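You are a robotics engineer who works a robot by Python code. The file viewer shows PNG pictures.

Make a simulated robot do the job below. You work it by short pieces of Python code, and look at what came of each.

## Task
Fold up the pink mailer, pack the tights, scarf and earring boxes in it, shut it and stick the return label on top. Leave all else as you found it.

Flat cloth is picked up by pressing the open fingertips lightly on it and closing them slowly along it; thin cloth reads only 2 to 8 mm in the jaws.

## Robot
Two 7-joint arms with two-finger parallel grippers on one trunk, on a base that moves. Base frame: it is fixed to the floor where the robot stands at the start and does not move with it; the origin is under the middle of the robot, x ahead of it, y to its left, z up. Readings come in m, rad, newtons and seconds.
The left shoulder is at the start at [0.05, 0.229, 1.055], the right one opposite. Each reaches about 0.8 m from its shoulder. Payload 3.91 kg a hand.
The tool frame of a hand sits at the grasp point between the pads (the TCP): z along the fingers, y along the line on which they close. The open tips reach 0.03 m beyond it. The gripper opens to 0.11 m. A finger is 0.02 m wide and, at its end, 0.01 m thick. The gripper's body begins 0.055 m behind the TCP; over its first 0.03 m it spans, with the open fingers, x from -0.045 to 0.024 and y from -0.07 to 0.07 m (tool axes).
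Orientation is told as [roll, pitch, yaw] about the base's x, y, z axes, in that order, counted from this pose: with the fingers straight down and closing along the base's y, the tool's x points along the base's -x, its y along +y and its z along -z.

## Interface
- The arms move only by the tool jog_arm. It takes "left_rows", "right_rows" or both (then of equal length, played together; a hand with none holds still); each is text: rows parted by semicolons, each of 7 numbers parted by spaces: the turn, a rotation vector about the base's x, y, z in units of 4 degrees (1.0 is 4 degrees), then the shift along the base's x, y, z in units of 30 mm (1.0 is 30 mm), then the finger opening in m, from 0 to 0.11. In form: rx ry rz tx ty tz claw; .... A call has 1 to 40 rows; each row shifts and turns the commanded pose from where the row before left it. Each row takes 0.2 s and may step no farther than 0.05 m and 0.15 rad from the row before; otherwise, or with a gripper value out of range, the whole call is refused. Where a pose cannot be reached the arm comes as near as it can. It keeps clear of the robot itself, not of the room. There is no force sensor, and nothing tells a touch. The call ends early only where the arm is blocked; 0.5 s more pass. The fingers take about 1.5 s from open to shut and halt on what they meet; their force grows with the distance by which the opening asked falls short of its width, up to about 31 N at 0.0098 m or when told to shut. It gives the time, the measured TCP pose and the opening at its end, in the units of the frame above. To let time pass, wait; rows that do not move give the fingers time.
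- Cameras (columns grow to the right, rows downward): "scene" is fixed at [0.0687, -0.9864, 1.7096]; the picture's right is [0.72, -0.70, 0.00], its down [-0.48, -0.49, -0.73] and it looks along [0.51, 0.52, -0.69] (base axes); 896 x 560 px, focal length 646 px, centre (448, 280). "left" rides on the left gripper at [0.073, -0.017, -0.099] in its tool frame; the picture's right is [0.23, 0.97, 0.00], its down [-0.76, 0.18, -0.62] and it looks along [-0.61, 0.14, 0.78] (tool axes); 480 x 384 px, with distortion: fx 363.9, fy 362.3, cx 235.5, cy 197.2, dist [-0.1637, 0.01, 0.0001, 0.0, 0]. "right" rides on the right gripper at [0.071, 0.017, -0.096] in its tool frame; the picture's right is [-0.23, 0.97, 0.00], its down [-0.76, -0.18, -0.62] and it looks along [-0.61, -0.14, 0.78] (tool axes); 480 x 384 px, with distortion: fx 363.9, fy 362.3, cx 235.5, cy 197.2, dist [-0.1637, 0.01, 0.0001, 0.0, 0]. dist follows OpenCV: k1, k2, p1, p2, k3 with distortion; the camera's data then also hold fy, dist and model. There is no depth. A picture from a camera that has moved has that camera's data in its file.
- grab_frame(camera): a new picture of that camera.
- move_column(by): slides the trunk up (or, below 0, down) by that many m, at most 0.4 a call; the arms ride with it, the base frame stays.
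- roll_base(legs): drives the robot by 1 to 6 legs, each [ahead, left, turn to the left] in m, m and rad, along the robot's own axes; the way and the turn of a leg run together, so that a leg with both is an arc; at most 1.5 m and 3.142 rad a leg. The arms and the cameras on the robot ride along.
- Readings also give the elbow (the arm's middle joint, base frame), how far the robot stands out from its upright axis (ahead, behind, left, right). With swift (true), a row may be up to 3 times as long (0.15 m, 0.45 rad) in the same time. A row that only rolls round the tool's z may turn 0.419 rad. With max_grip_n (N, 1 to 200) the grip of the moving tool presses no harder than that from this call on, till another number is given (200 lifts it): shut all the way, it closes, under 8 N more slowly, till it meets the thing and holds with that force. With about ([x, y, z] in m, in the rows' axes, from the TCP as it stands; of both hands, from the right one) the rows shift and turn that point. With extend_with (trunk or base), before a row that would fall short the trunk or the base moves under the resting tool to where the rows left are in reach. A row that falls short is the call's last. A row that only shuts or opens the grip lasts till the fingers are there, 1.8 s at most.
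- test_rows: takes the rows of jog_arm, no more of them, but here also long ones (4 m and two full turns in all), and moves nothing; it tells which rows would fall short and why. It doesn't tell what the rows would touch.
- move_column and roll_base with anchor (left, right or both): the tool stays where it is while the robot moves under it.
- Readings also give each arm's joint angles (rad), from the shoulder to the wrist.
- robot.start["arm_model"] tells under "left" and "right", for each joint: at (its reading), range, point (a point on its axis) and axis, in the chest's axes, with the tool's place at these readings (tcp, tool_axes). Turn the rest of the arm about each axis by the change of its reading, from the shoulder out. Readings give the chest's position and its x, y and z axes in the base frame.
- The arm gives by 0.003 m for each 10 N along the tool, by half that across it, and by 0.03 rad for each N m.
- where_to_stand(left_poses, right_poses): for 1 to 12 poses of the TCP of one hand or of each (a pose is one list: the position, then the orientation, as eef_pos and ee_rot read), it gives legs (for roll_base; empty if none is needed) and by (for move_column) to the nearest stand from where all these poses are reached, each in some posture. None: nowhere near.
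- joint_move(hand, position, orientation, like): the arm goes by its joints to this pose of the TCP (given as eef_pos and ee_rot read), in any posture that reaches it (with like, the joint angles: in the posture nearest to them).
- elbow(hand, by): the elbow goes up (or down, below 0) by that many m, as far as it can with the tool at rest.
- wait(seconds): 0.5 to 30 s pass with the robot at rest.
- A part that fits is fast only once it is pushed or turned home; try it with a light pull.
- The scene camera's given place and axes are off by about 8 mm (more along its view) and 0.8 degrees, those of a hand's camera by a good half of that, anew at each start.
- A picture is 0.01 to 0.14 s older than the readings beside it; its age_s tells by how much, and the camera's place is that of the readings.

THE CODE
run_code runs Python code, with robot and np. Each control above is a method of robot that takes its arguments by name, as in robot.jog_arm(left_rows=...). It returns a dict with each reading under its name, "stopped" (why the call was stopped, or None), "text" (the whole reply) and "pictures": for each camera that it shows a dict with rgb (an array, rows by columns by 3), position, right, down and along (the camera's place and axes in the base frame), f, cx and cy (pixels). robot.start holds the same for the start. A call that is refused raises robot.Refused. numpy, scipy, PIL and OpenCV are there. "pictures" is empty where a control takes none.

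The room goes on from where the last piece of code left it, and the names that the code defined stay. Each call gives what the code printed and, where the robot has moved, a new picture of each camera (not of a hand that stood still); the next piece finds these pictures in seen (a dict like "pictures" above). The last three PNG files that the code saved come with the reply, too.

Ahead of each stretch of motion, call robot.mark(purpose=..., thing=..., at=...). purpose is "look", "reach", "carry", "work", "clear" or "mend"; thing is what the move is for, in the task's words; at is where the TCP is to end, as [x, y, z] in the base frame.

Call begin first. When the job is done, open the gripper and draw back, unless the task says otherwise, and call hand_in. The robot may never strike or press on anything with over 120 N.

Request:
begin()

```text
The code runs in /workdir/runs/start0.
time: 0.0
left_eef_pos: [0.4147, 0.5163, 1.0257]
left_ee_rot: [0.0, -0.001, 0.001]
left_width: 0.1099
left_joint angles: [-0.372, 2.004, 0.447, 1.405, 1.962, -1.672, 0.031]
left_elbow: [0.1174, 0.5065, 1.1753]
right_eef_pos: [0.4216, -0.1814, 1.025]
right_ee_rot: [0.0, 0.0, 0.0]
right_width: 0.1104
right_joint angles: [1.658, 0.716, -1.155, 1.81, -1.381, 2.011, -1.991]
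right_elbow: [0.2945, -0.4172, 1.0845]
trunk travel left (down, up): [-0.275, 0.228]
robot x, y, heading: [-0.0027, 0.0004, -0.003]
stands out: [0.467, 0.295, 0.586, 0.489]
chest position: [-0.0004, 0.0009, 1.0552]
chest axes: [[1.0, 0.0, 0.0], [0.0, 1.0, 0.0], [0.0, 0.0, 1.0]]
at 0 s; pictures: scene, right, left
```

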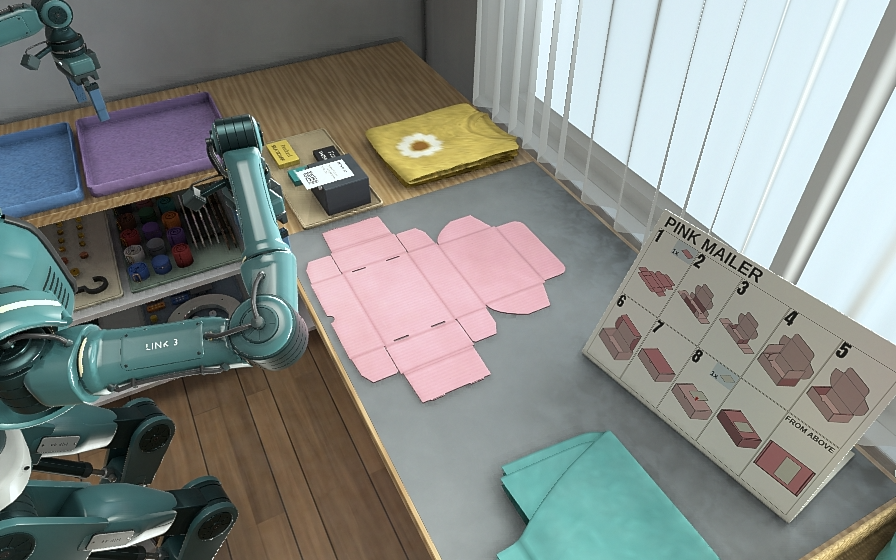

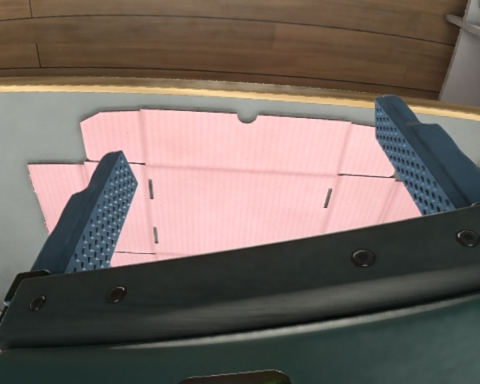

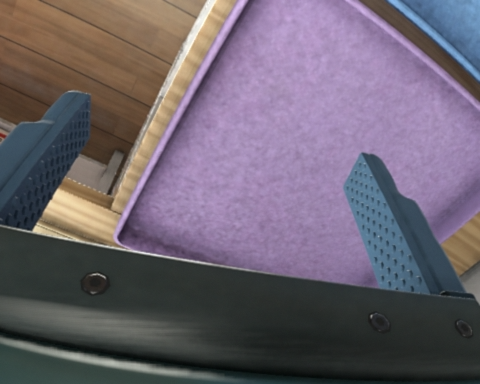

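```python
from PIL import Image
import cv2, os
print(robot.start.keys())
print(robot.start['text'])
print(robot.start['arm_model'])
P=robot.start['pictures']
for k,v in P.items():
    print(k,{a:(b if a!='rgb' else b.shape) for a,b in v.items()})
def crop(img,box,s,name):
    im=Image.fromarray(img).crop(box)
    im=im.resize((int(im.width*s),int(im.height*s)),Image.LANCZOS); im.save(name)
sc=P['scene']['rgb']
crop(sc,(570,190,896,530),3.5,'a.png')
crop(sc,(290,195,590,415),4,'b.png')
crop(sc,(240,110,410,240),7,'c.png')
```

```text
dict_keys(['stopped', 'text', 'time', 'left_eef_pos', 'left_ee_rot', 'left_width', 'left_joint angles', 'left_elbow', 'right_eef_pos', 'right_ee_rot', 'right_width', 'right_joint angles', 'right_elbow', 'trunk travel left (down, up)', 'robot x, y, heading', 'stands out', 'chest position', 'chest axes', 'pictures', 'arm_model'])
time: 0.0
left_eef_pos: [0.4147, 0.5163, 1.0257]
left_ee_rot: [0.0, -0.001, 0.001]
left_width: 0.1099
left_joint angles: [-0.372, 2.004, 0.447, 1.405, 1.962, -1.672, 0.031]
left_elbow: [0.1174, 0.5065, 1.1753]
right_eef_pos: [0.4216, -0.1814, 1.025]
right_ee_rot: [0.0, 0.0, 0.0]
right_width: 0.1104
right_joint angles: [1.658, 0.716, -1.155, 1.81, -1.381, 2.011, -1.991]
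right_elbow: [0.2945, -0.4172, 1.0845]
trunk travel left (down, up): [-0.275, 0.228]
robot x, y, heading: [-0.0027, 0.0004, -0.003]
stands out: [0.467, 0.295, 0.586, 0.489]
chest position: [-0.0004, 0.0009, 1.0552]
chest axes: [[1.0, 0.0, 0.0], [0.0, 1.0, 0.0], [0.0, 0.0, 1.0]]
{'left': {'at': [-0.37245, 2.00451, 0.44768, 1.40551, 1.96245, -1.6722, 0.03142], 'range': [[-1.15192, 2.96706], [-0.40143, 2.56563], [-2.56563, 2.56563], [0.03491, 2.51327], [-2.86234, 2.86234], [-2.00713, 2.00713], [-3.00197, 3.00197]], 'point': [[0.05, 0.1646, 0.0], [0.05, 0.229, 0.0], [0.0642, 0.3134, 0.0364], [0.1171, 0.5067, 0.1221], [0.2123, 0.5223, 0.1394], [0.4151, 0.5161, 0.1602], [0.4152, 0.5162, 0.1052]], 'axis': [[0.0, -1.0, 0.0], [0.9314, 0.0, -0.3639], [-0.1529, -0.9074, -0.3914], [0.1055, 0.3788, -0.9195], [-0.9944, 0.0301, -0.1017], [-0.0302, -0.9995, -0.0001], [-0.0004, -0.0001, 1.0]], 'slides': [False, False, False, False, False, False, False], 'tcp': [0.4152, 0.5162, -0.0298], 'tool_axes': [[-1.0, -0.0012, -0.0004], [-0.0012, 1.0, 0.0001], [0.0004, 0.0001, -1.0]]}, 'right': {'at': [1.65771, 0.71628, -1.15611, 1.80973, -1.3809, 2.00992, -1.99194], 'range': [[-1.15192, 2.96706], [-0.40143, 2.56563], [-2.56563, 2.56563], [0.03491, 2.51327], [-2.86234, 2.86234], [-2.00713, 2.00713], [-3.00197, 3.00197]], 'point': [[0.05, -0.1646, 0.0], [0.05, -0.229, 0.0], [0.1199, -0.2901, 0.0061], [0.2942, -0.4187, 0.0294], [0.347, -0.3489, 0.0736], [0.4224, -0.1804, 0.1603], [0.4224, -0.1804, 0.1053]], 'axis': [[0.0, -1.0, 0.0], [0.0868, 0.0, -0.9962], [0.7514, -0.6566, 0.0655], [-0.343, -0.3039, 0.8888], [0.3699, 0.8261, 0.4251], [-0.9127, 0.4087, -0.0001], [0.0, -0.0001, -1.0]], 'slides': [False, False, False, False, False, False, False], 'tcp': [0.4224, -0.1804, -0.0297], 'tool_axes': [[-1.0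, -0.0002, 0.0], [-0.0002, 1.0, -0.0001], [0.0, -0.0001, -1.0]]}}
scene {'position': array([ 0.0687, -0.9864,  1.7096]), 'right': array([ 0.7169, -0.6972,  0.    ]), 'down': array([-0.4783, -0.4919, -0.7275]), 'along': array([ 0.5072,  0.5216, -0.6861]), 'f': 645.6, 'cx': 448.0, 'cy': 280.0, 'age_s': 0.032, 'rgb': (560, 896, 3)}
right {'position': array([ 0.3517, -0.1641,  1.123 ]), 'right': array([ 2.266e-01,  9.740e-01, -1.000e-04]), 'down': array([ 0.7611, -0.177 ,  0.624 ]), 'along': array([ 0.6077, -0.1415, -0.7815]), 'f': 363.9, 'cx': 235.5, 'cy': 197.2, 'fy': 362.3, 'dist': array([-1.637e-01,  1.000e-02,  1.000e-04,  0.000e+00,  0.000e+00]), 'model': 'radial', 'age_s': 0.03, 'rgb': (384, 480, 3)}
left {'position': array([0.3434, 0.4989, 1.1218]), 'right': array([-2.287e-01,  9.735e-01,  7.000e-04]), 'down': array([0.7608, 0.1782, 0.6241]), 'along': array([ 0.6074,  0.1432, -0.7813]), 'f': 363.9, 'cx': 235.5, 'cy': 197.2, 'fy': 362.3, 'dist': array([-1.637e-01,  1.000e-02,  1.000e-04,  0.000e+00,  0.000e+00]), 'model': 'radial', 'age_s': 0.037, 'rgb': (384, 480, 3)}
at 0 s; pictures: a.png, b.png, c.png
```

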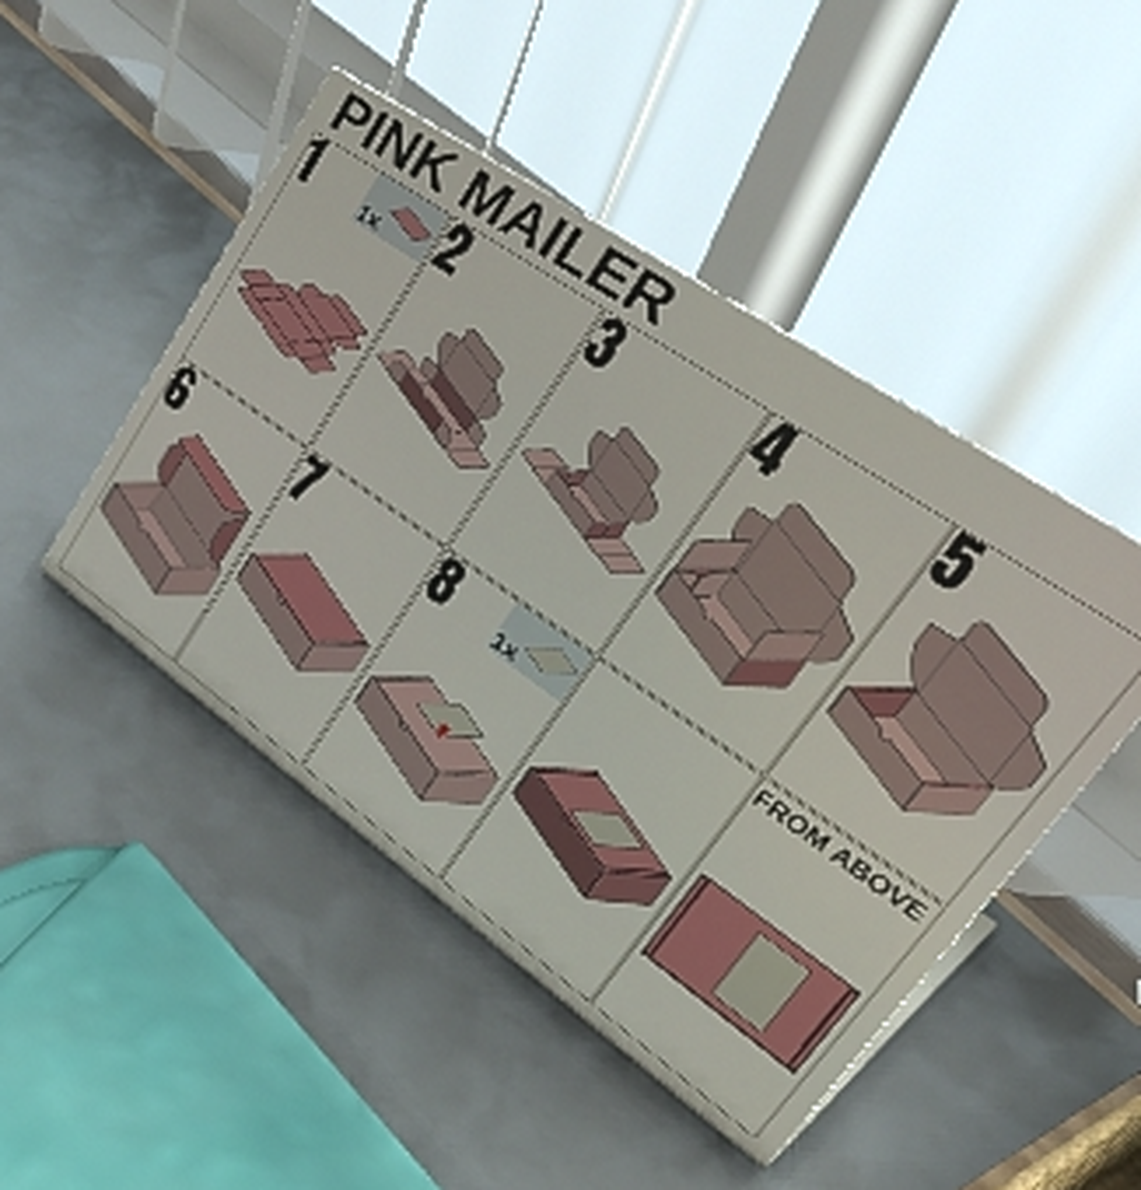

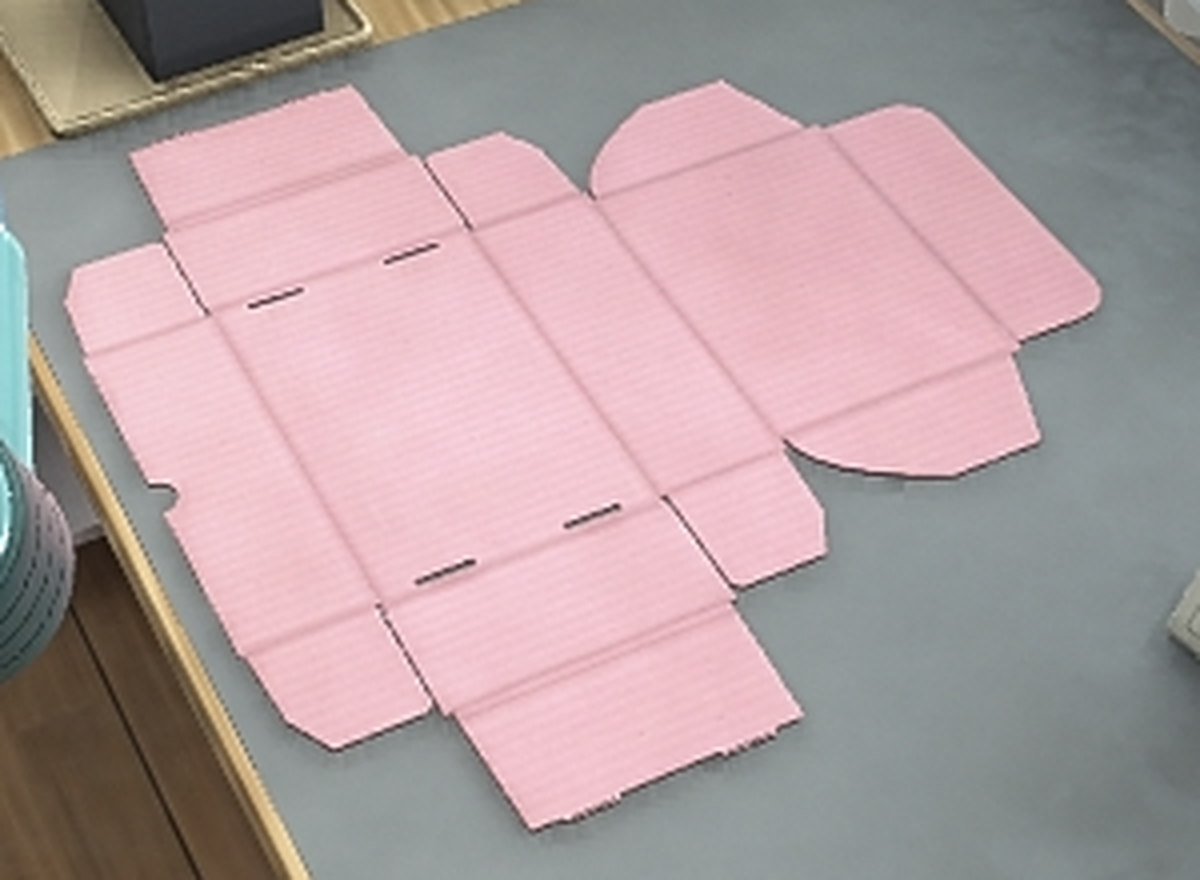

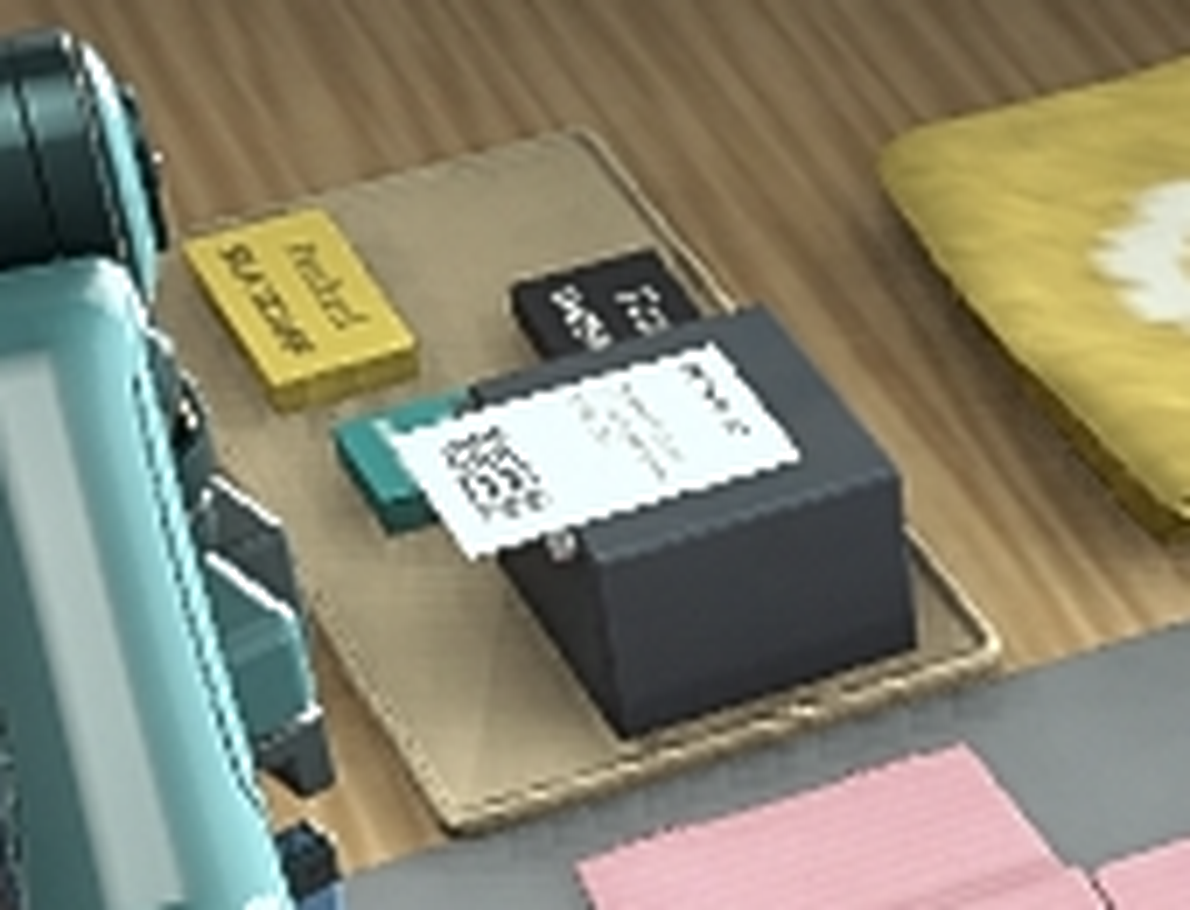

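```python
from scipy.spatial.transform import Rotation as Rot
from scipy.optimize import least_squares
np.set_printoptions(precision=4,suppress=True,linewidth=160)
def ray(c,u,v):
    if 'dist' in c:
        K=np.array([[c['f'],0,c['cx']],[0,c['fy'],c['cy']],[0,0,1.]])
        x,y=cv2.undistortPointsIter(np.array([[[u,v]]],float),K,np.array(c['dist']),None,None,(3,50,1e-9))[0,0]
    else:
        x,y=(u-c['cx'])/c['f'],(v-c['cy'])/c['f']
    d=np.array(c['right'])*x+np.array(c['down'])*y+np.array(c['along'])
    return np.array(c['position']),d/np.linalg.norm(d)
def onz(c,u,v,z):
    o,d=ray(c,u,v); return o+d*(z-o[2])/d[2]
def proj(c,p):
    p=np.asarray(p,float); q=p-np.array(c['position'])
    z=q@c['along']; x=q@c['right']/z; y=q@c['down']/z
    if 'dist' in c:
        r2=x*x+y*y; k=1+c['dist'][0]*r2+c['dist'][1]*r2*r2
        return np.stack([c['cx']+c['f']*x*k,c['cy']+c['fy']*y*k],-1)
    return np.stack([c['cx']+c['f']*x,c['cy']+c['f']*y],-1)
def tri(obs):
    A=np.zeros((3,3));b=np.zeros(3);R=[]
    for c,u,v in obs:
        o,d=ray(c,u,v);M=np.eye(3)-np.outer(d,d);A+=M;b+=M@o;R.append((M,o))
    p=np.linalg.solve(A,b)
    return p,[round(float(np.linalg.norm(M@(p-o))),4) for M,o in R]
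S=P['scene'];Rc=P['right']
def sb(x,y): return (290+x/4-0.5,195+y/4-0.5)
print(tri([(S,*sb(176,490)),(Rc,246,122)]))
print(tri([(S,*sb(445,572)),(Rc,151,188)]))
print(tri([(S,*sb(592,516)),(Rc,155.5,235)]))
print(tri([(S,*sb(275,298)),(Rc,328.5,198)]))
crop(Rc['rgb'],(0,60,480,300),3,'a.png')
# card
src=np.float32([[570+333/3.5,190+67/3.5],[570+42/3.5,190+568/3.5],[570+765/3.5,190+1165/3.5]])
src=np.float32([[665,209],[582,352],[788.5,522],[928,356]])
H=cv2.getPerspectiveTransform(src,np.float32([[0,0],[0,800],[1500,800],[1500,0]]))
Image.fromarray(cv2.warpPerspective(sc,H,(1500,800),flags=cv2.INTER_LANCZOS4)).save('b.png')
```

```text
(array([ 0.5236, -0.1931,  0.7748]), [0.0017, 0.0017])
(array([ 0.5856, -0.3249,  0.7714]), [0.0017, 0.0017])
(array([ 0.6615, -0.3482,  0.7725]), [0.0019, 0.0019])
(array([ 0.647 , -0.1157,  0.7755]), [0.0017, 0.0017])
at 0 s; pictures: a.png, b.png
```

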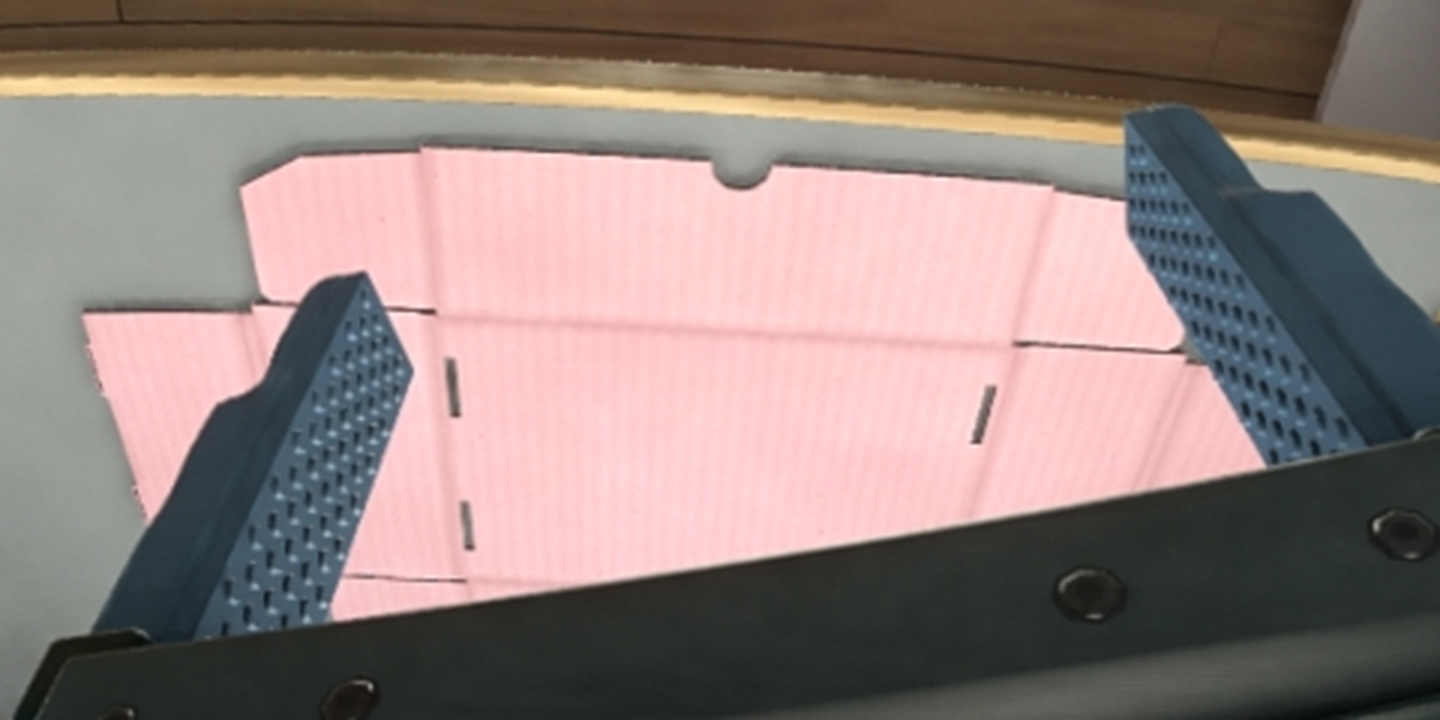

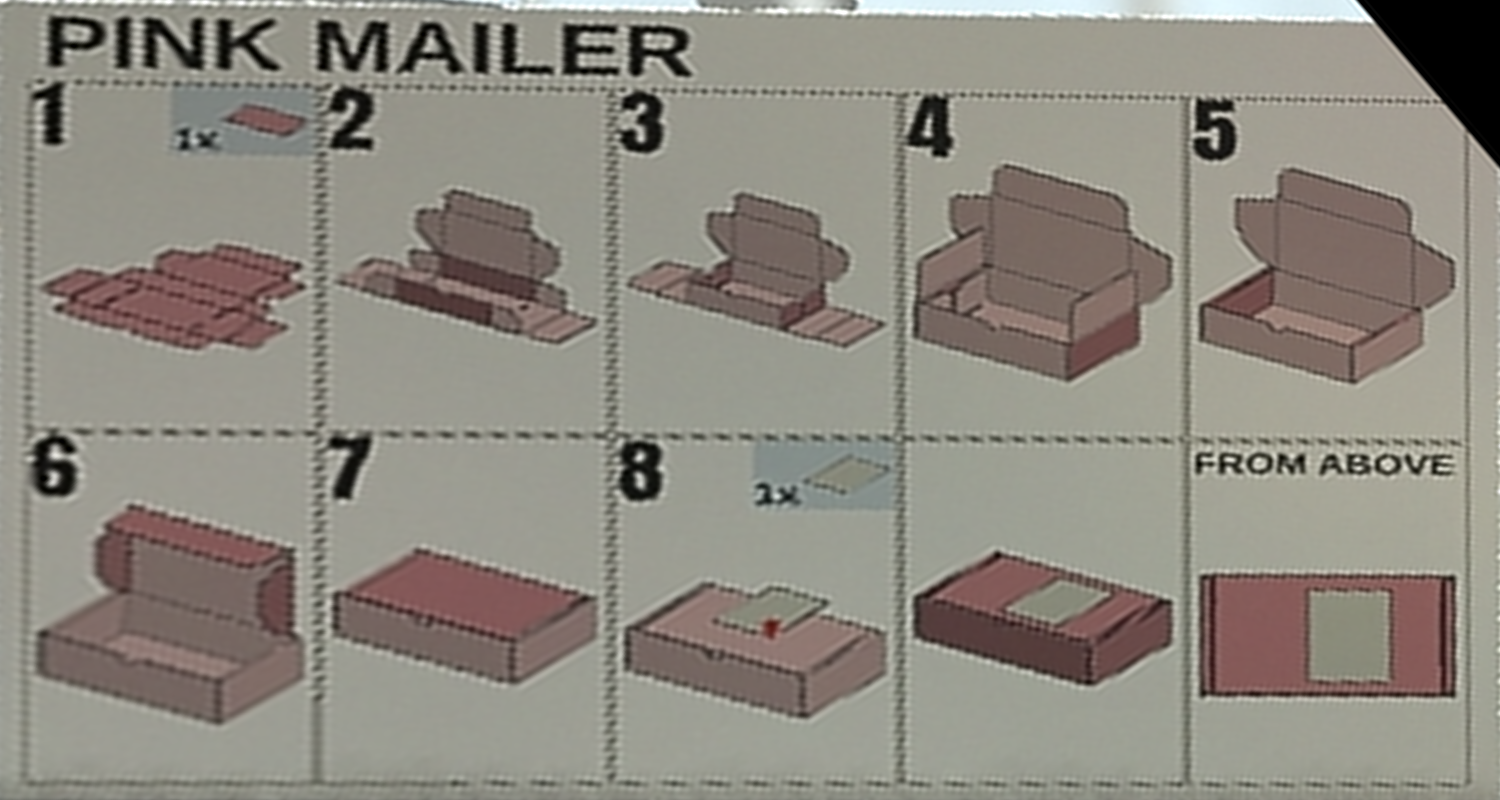

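```python
def topdown(c,z,x0,x1,y0,y1,s=2000,name=None,grid=0.05):
    # image up = +x, image left = +y
    h=int((x1-x0)*s);w=int((y1-y0)*s)
    X=x1-(np.arange(h)+.5)/s;Y=y1-(np.arange(w)+.5)/s
    XX,YY=np.meshgrid(X,Y,indexing='ij')
    uv=proj(c,np.stack([XX,YY,np.full_like(XX,z)],-1)).astype(np.float32)
    im=cv2.remap(c['rgb'],uv[...,0],uv[...,1],cv2.INTER_CUBIC)
    if grid:
        for x in np.arange(np.ceil(x0/grid)*grid,x1,grid):
            r=int((x1-x)*s);cv2.line(im,(0,r),(12,r),(255,255,0),1);cv2.putText(im,'%.2f'%x,(14,r+4),0,.4,(255,255,0),1)
            for y in np.arange(np.ceil(y0/grid)*grid,y1,grid):
                cv2.drawMarker(im,(int((y1-y)*s),r),(0,0,255),cv2.MARKER_CROSS,7,1)
        for y in np.arange(np.ceil(y0/grid)*grid,y1,grid):
            q=int((y1-y)*s);cv2.putText(im,'%.2f'%y,(q-15,12),0,.4,(255,255,0),1)
    if name: Image.fromarray(im).save(name)
    return im
topdown(S,0.773,0.4,1.05,-0.55,0.1,1800,'a.png')
topdown(Rc,0.773,0.4,1.05,-0.55,0.1,1800,'b.png')
topdown(S,0.773,0.0,1.3,-1.1,0.8,700,'c.png',0.1);
```

```text
at 0 s; pictures: a.png, b.png, c.png
```

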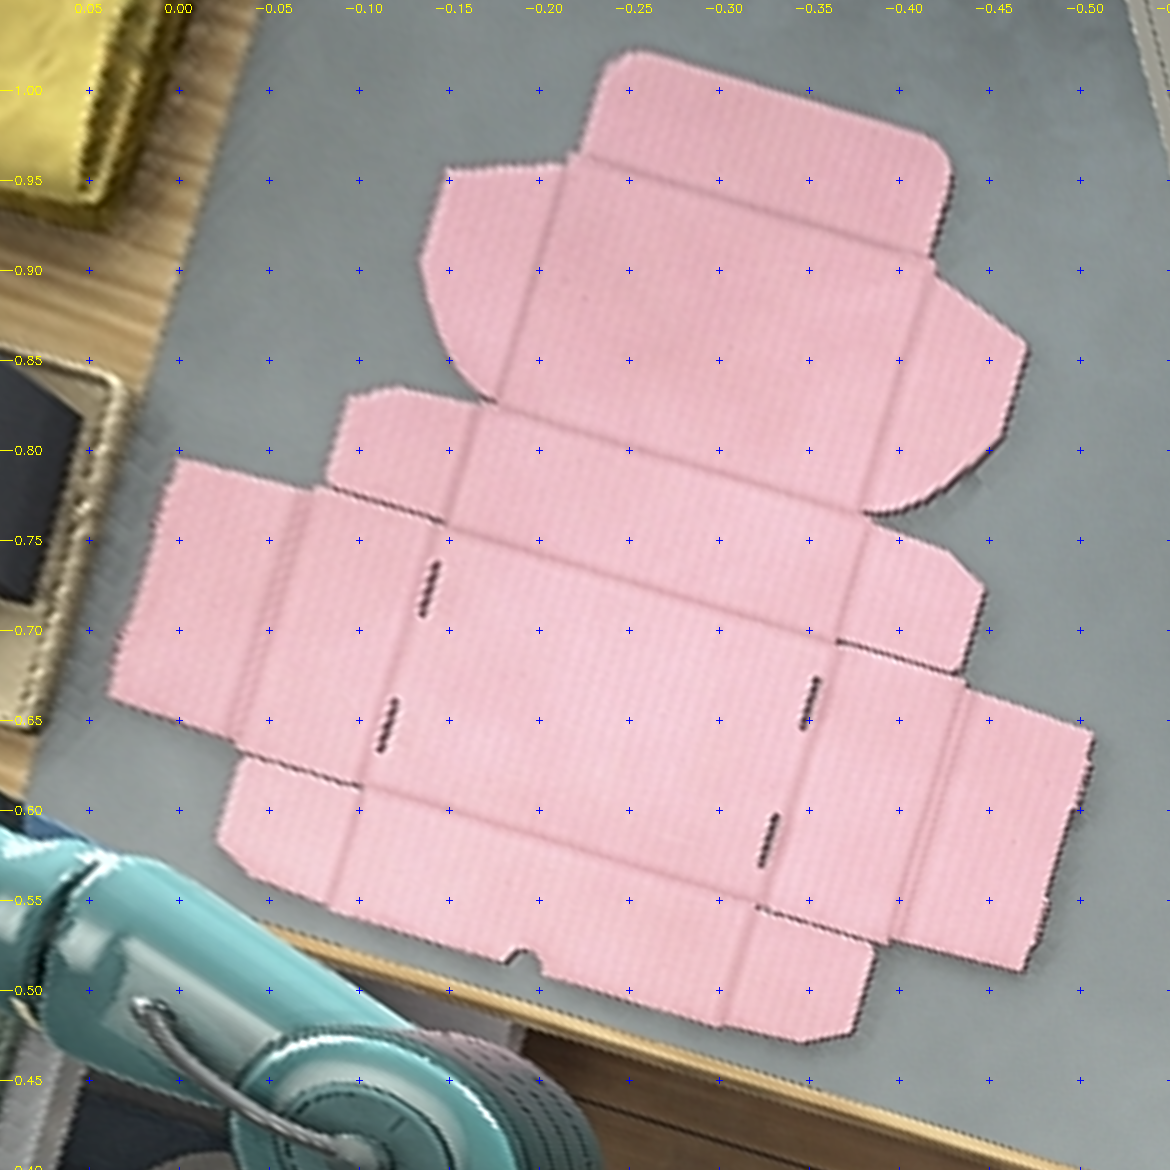

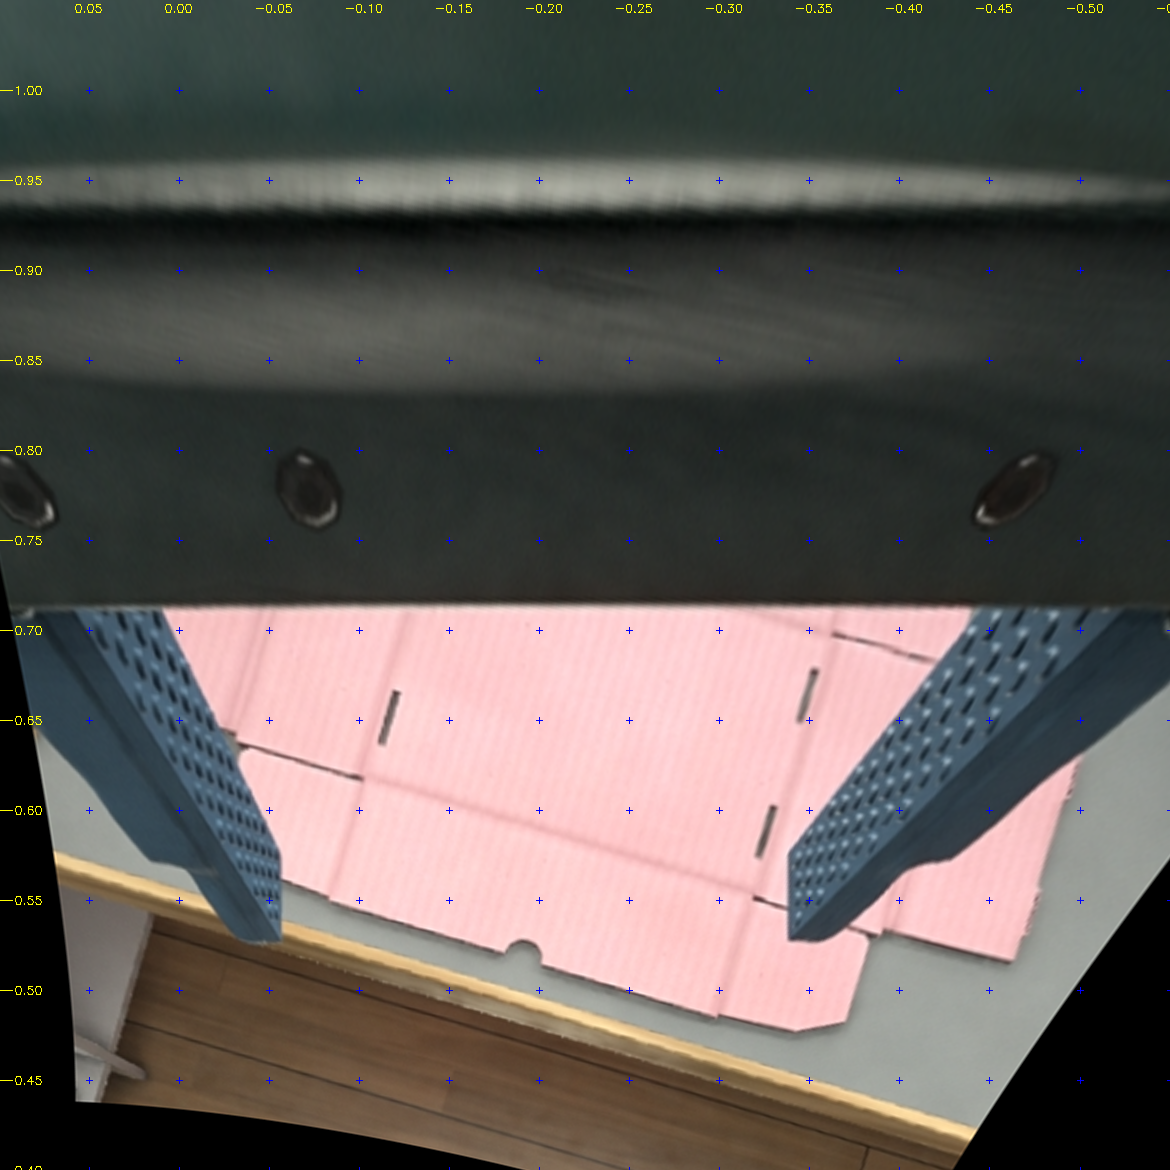

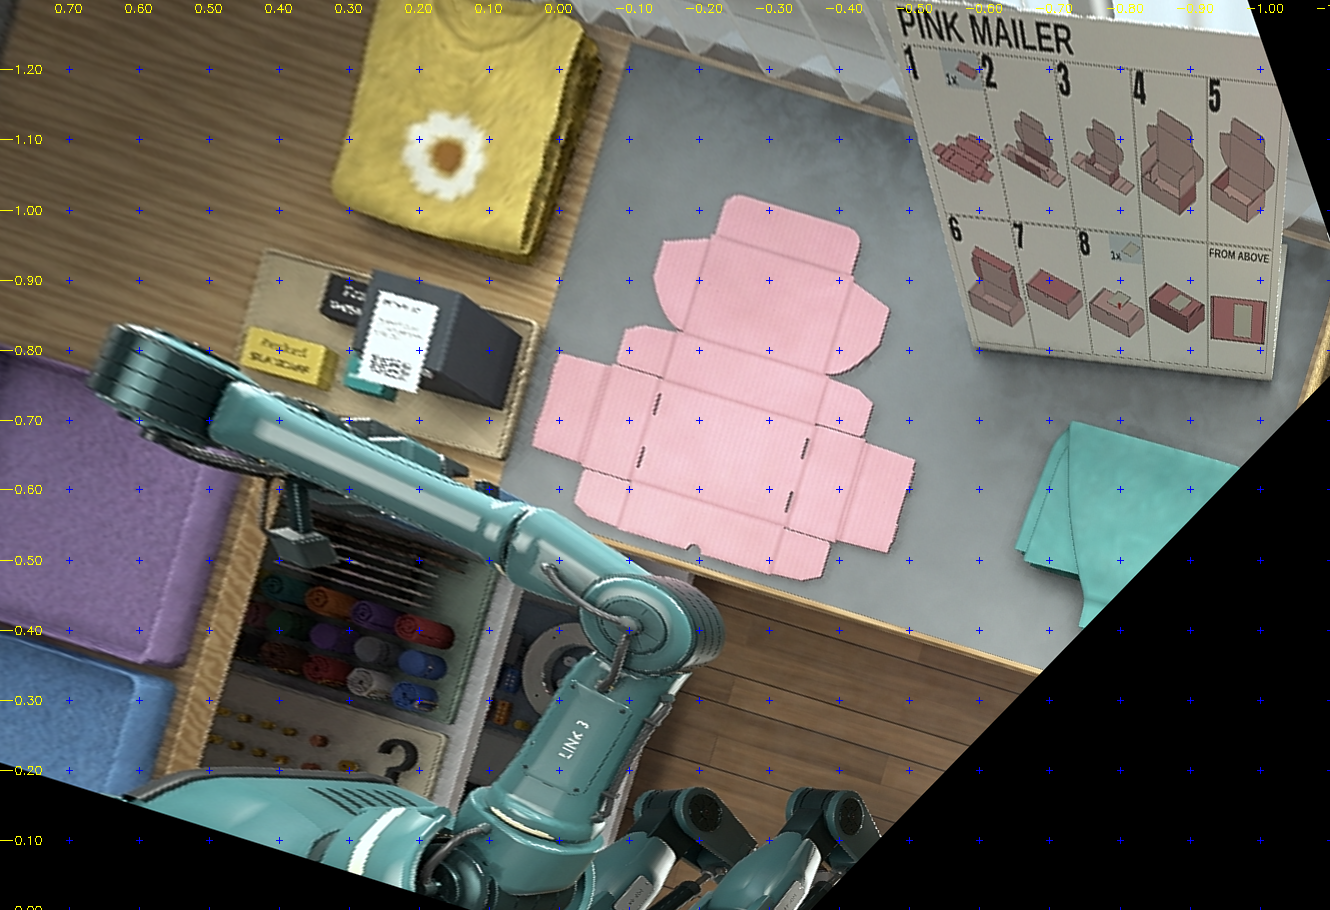

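```python
crop(sc,(0,170,340,560),3,'a.png')
for z in [0.2,0.3,0.4,0.5,0.6]:
    print(z,onz(S,153,437,z),onz(S,209,517,z))
L0=P['left']
crop(L0['rgb'],(0,0,480,300),2.5,'c.png')
th0=np.radians(-16.7); C0=np.array([0.6555,-0.2325,0.773])
def frame(C,th): return (np.array(C,float),Rot.from_euler('z',th).as_matrix())
BF=frame(C0,th0)
def W(p,F=None):
    F=F or BF; return F[0]+np.asarray(p,float)@F[1].T
def B(p,F=None):
    F=F or BF; return (np.asarray(p,float)-F[0])@F[1]
def topbox(c,z,u0,u1,v0,v1,s=2000,name=None,grid=0.05,F=None):
    h=int((u1-u0)*s);w=int((v1-v0)*s)
    X=u1-(np.arange(h)+.5)/s;Y=v1-(np.arange(w)+.5)/s
    XX,YY=np.meshgrid(X,Y,indexing='ij')
    uv=proj(c,W(np.stack([XX,YY,np.full_like(XX,z)],-1),F)).astype(np.float32)
    im=cv2.remap(c['rgb'],uv[...,0],uv[...,1],cv2.INTER_CUBIC)
    if grid:
        for x in np.arange(np.ceil(u0/grid)*grid,u1,grid):
            r=int((u1-x)*s);cv2.putText(im,'%.2f'%x,(2,r+4),0,.4,(255,255,0),1)
            for y in np.arange(np.ceil(v0/grid)*grid,v1,grid):
                cv2.drawMarker(im,(int((v1-y)*s),r),(0,0,255),cv2.MARKER_CROSS,7,1)
        for y in np.arange(np.ceil(v0/grid)*grid,v1,grid):
            q=int((v1-y)*s);cv2.putText(im,'%.2f'%y,(q-15,12),0,.4,(255,255,0),1)
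    if name: Image.fromarray(im).save(name)
    return im
fr=[robot.grab_frame(camera='scene')['pictures']['scene'] for i in range(6)]
Sa=dict(fr[0]);Sa['rgb']=np.mean([f['rgb'] for f in fr],0).astype(np.uint8)
print(np.std([f['rgb'].astype(float) for f in fr],0).mean())
topbox(Sa,0,-0.2,0.4,-0.3,0.3,2000,'b.png');
```

```text
0.2 [0.1794 0.274  0.2   ] [ 0.1736 -0.0375  0.2   ]
0.3 [0.1721 0.1905 0.3   ] [ 0.1666 -0.1004  0.3   ]
0.4 [0.1648 0.107  0.4   ] [ 0.1597 -0.1632  0.4   ]
0.5 [0.1574 0.0235 0.5   ] [ 0.1527 -0.2261  0.5   ]
0.6 [ 0.1501 -0.06    0.6   ] [ 0.1458 -0.2889  0.6   ]
0.663693657567879
at 0 s; pictures: a.png, c.png, b.png
```

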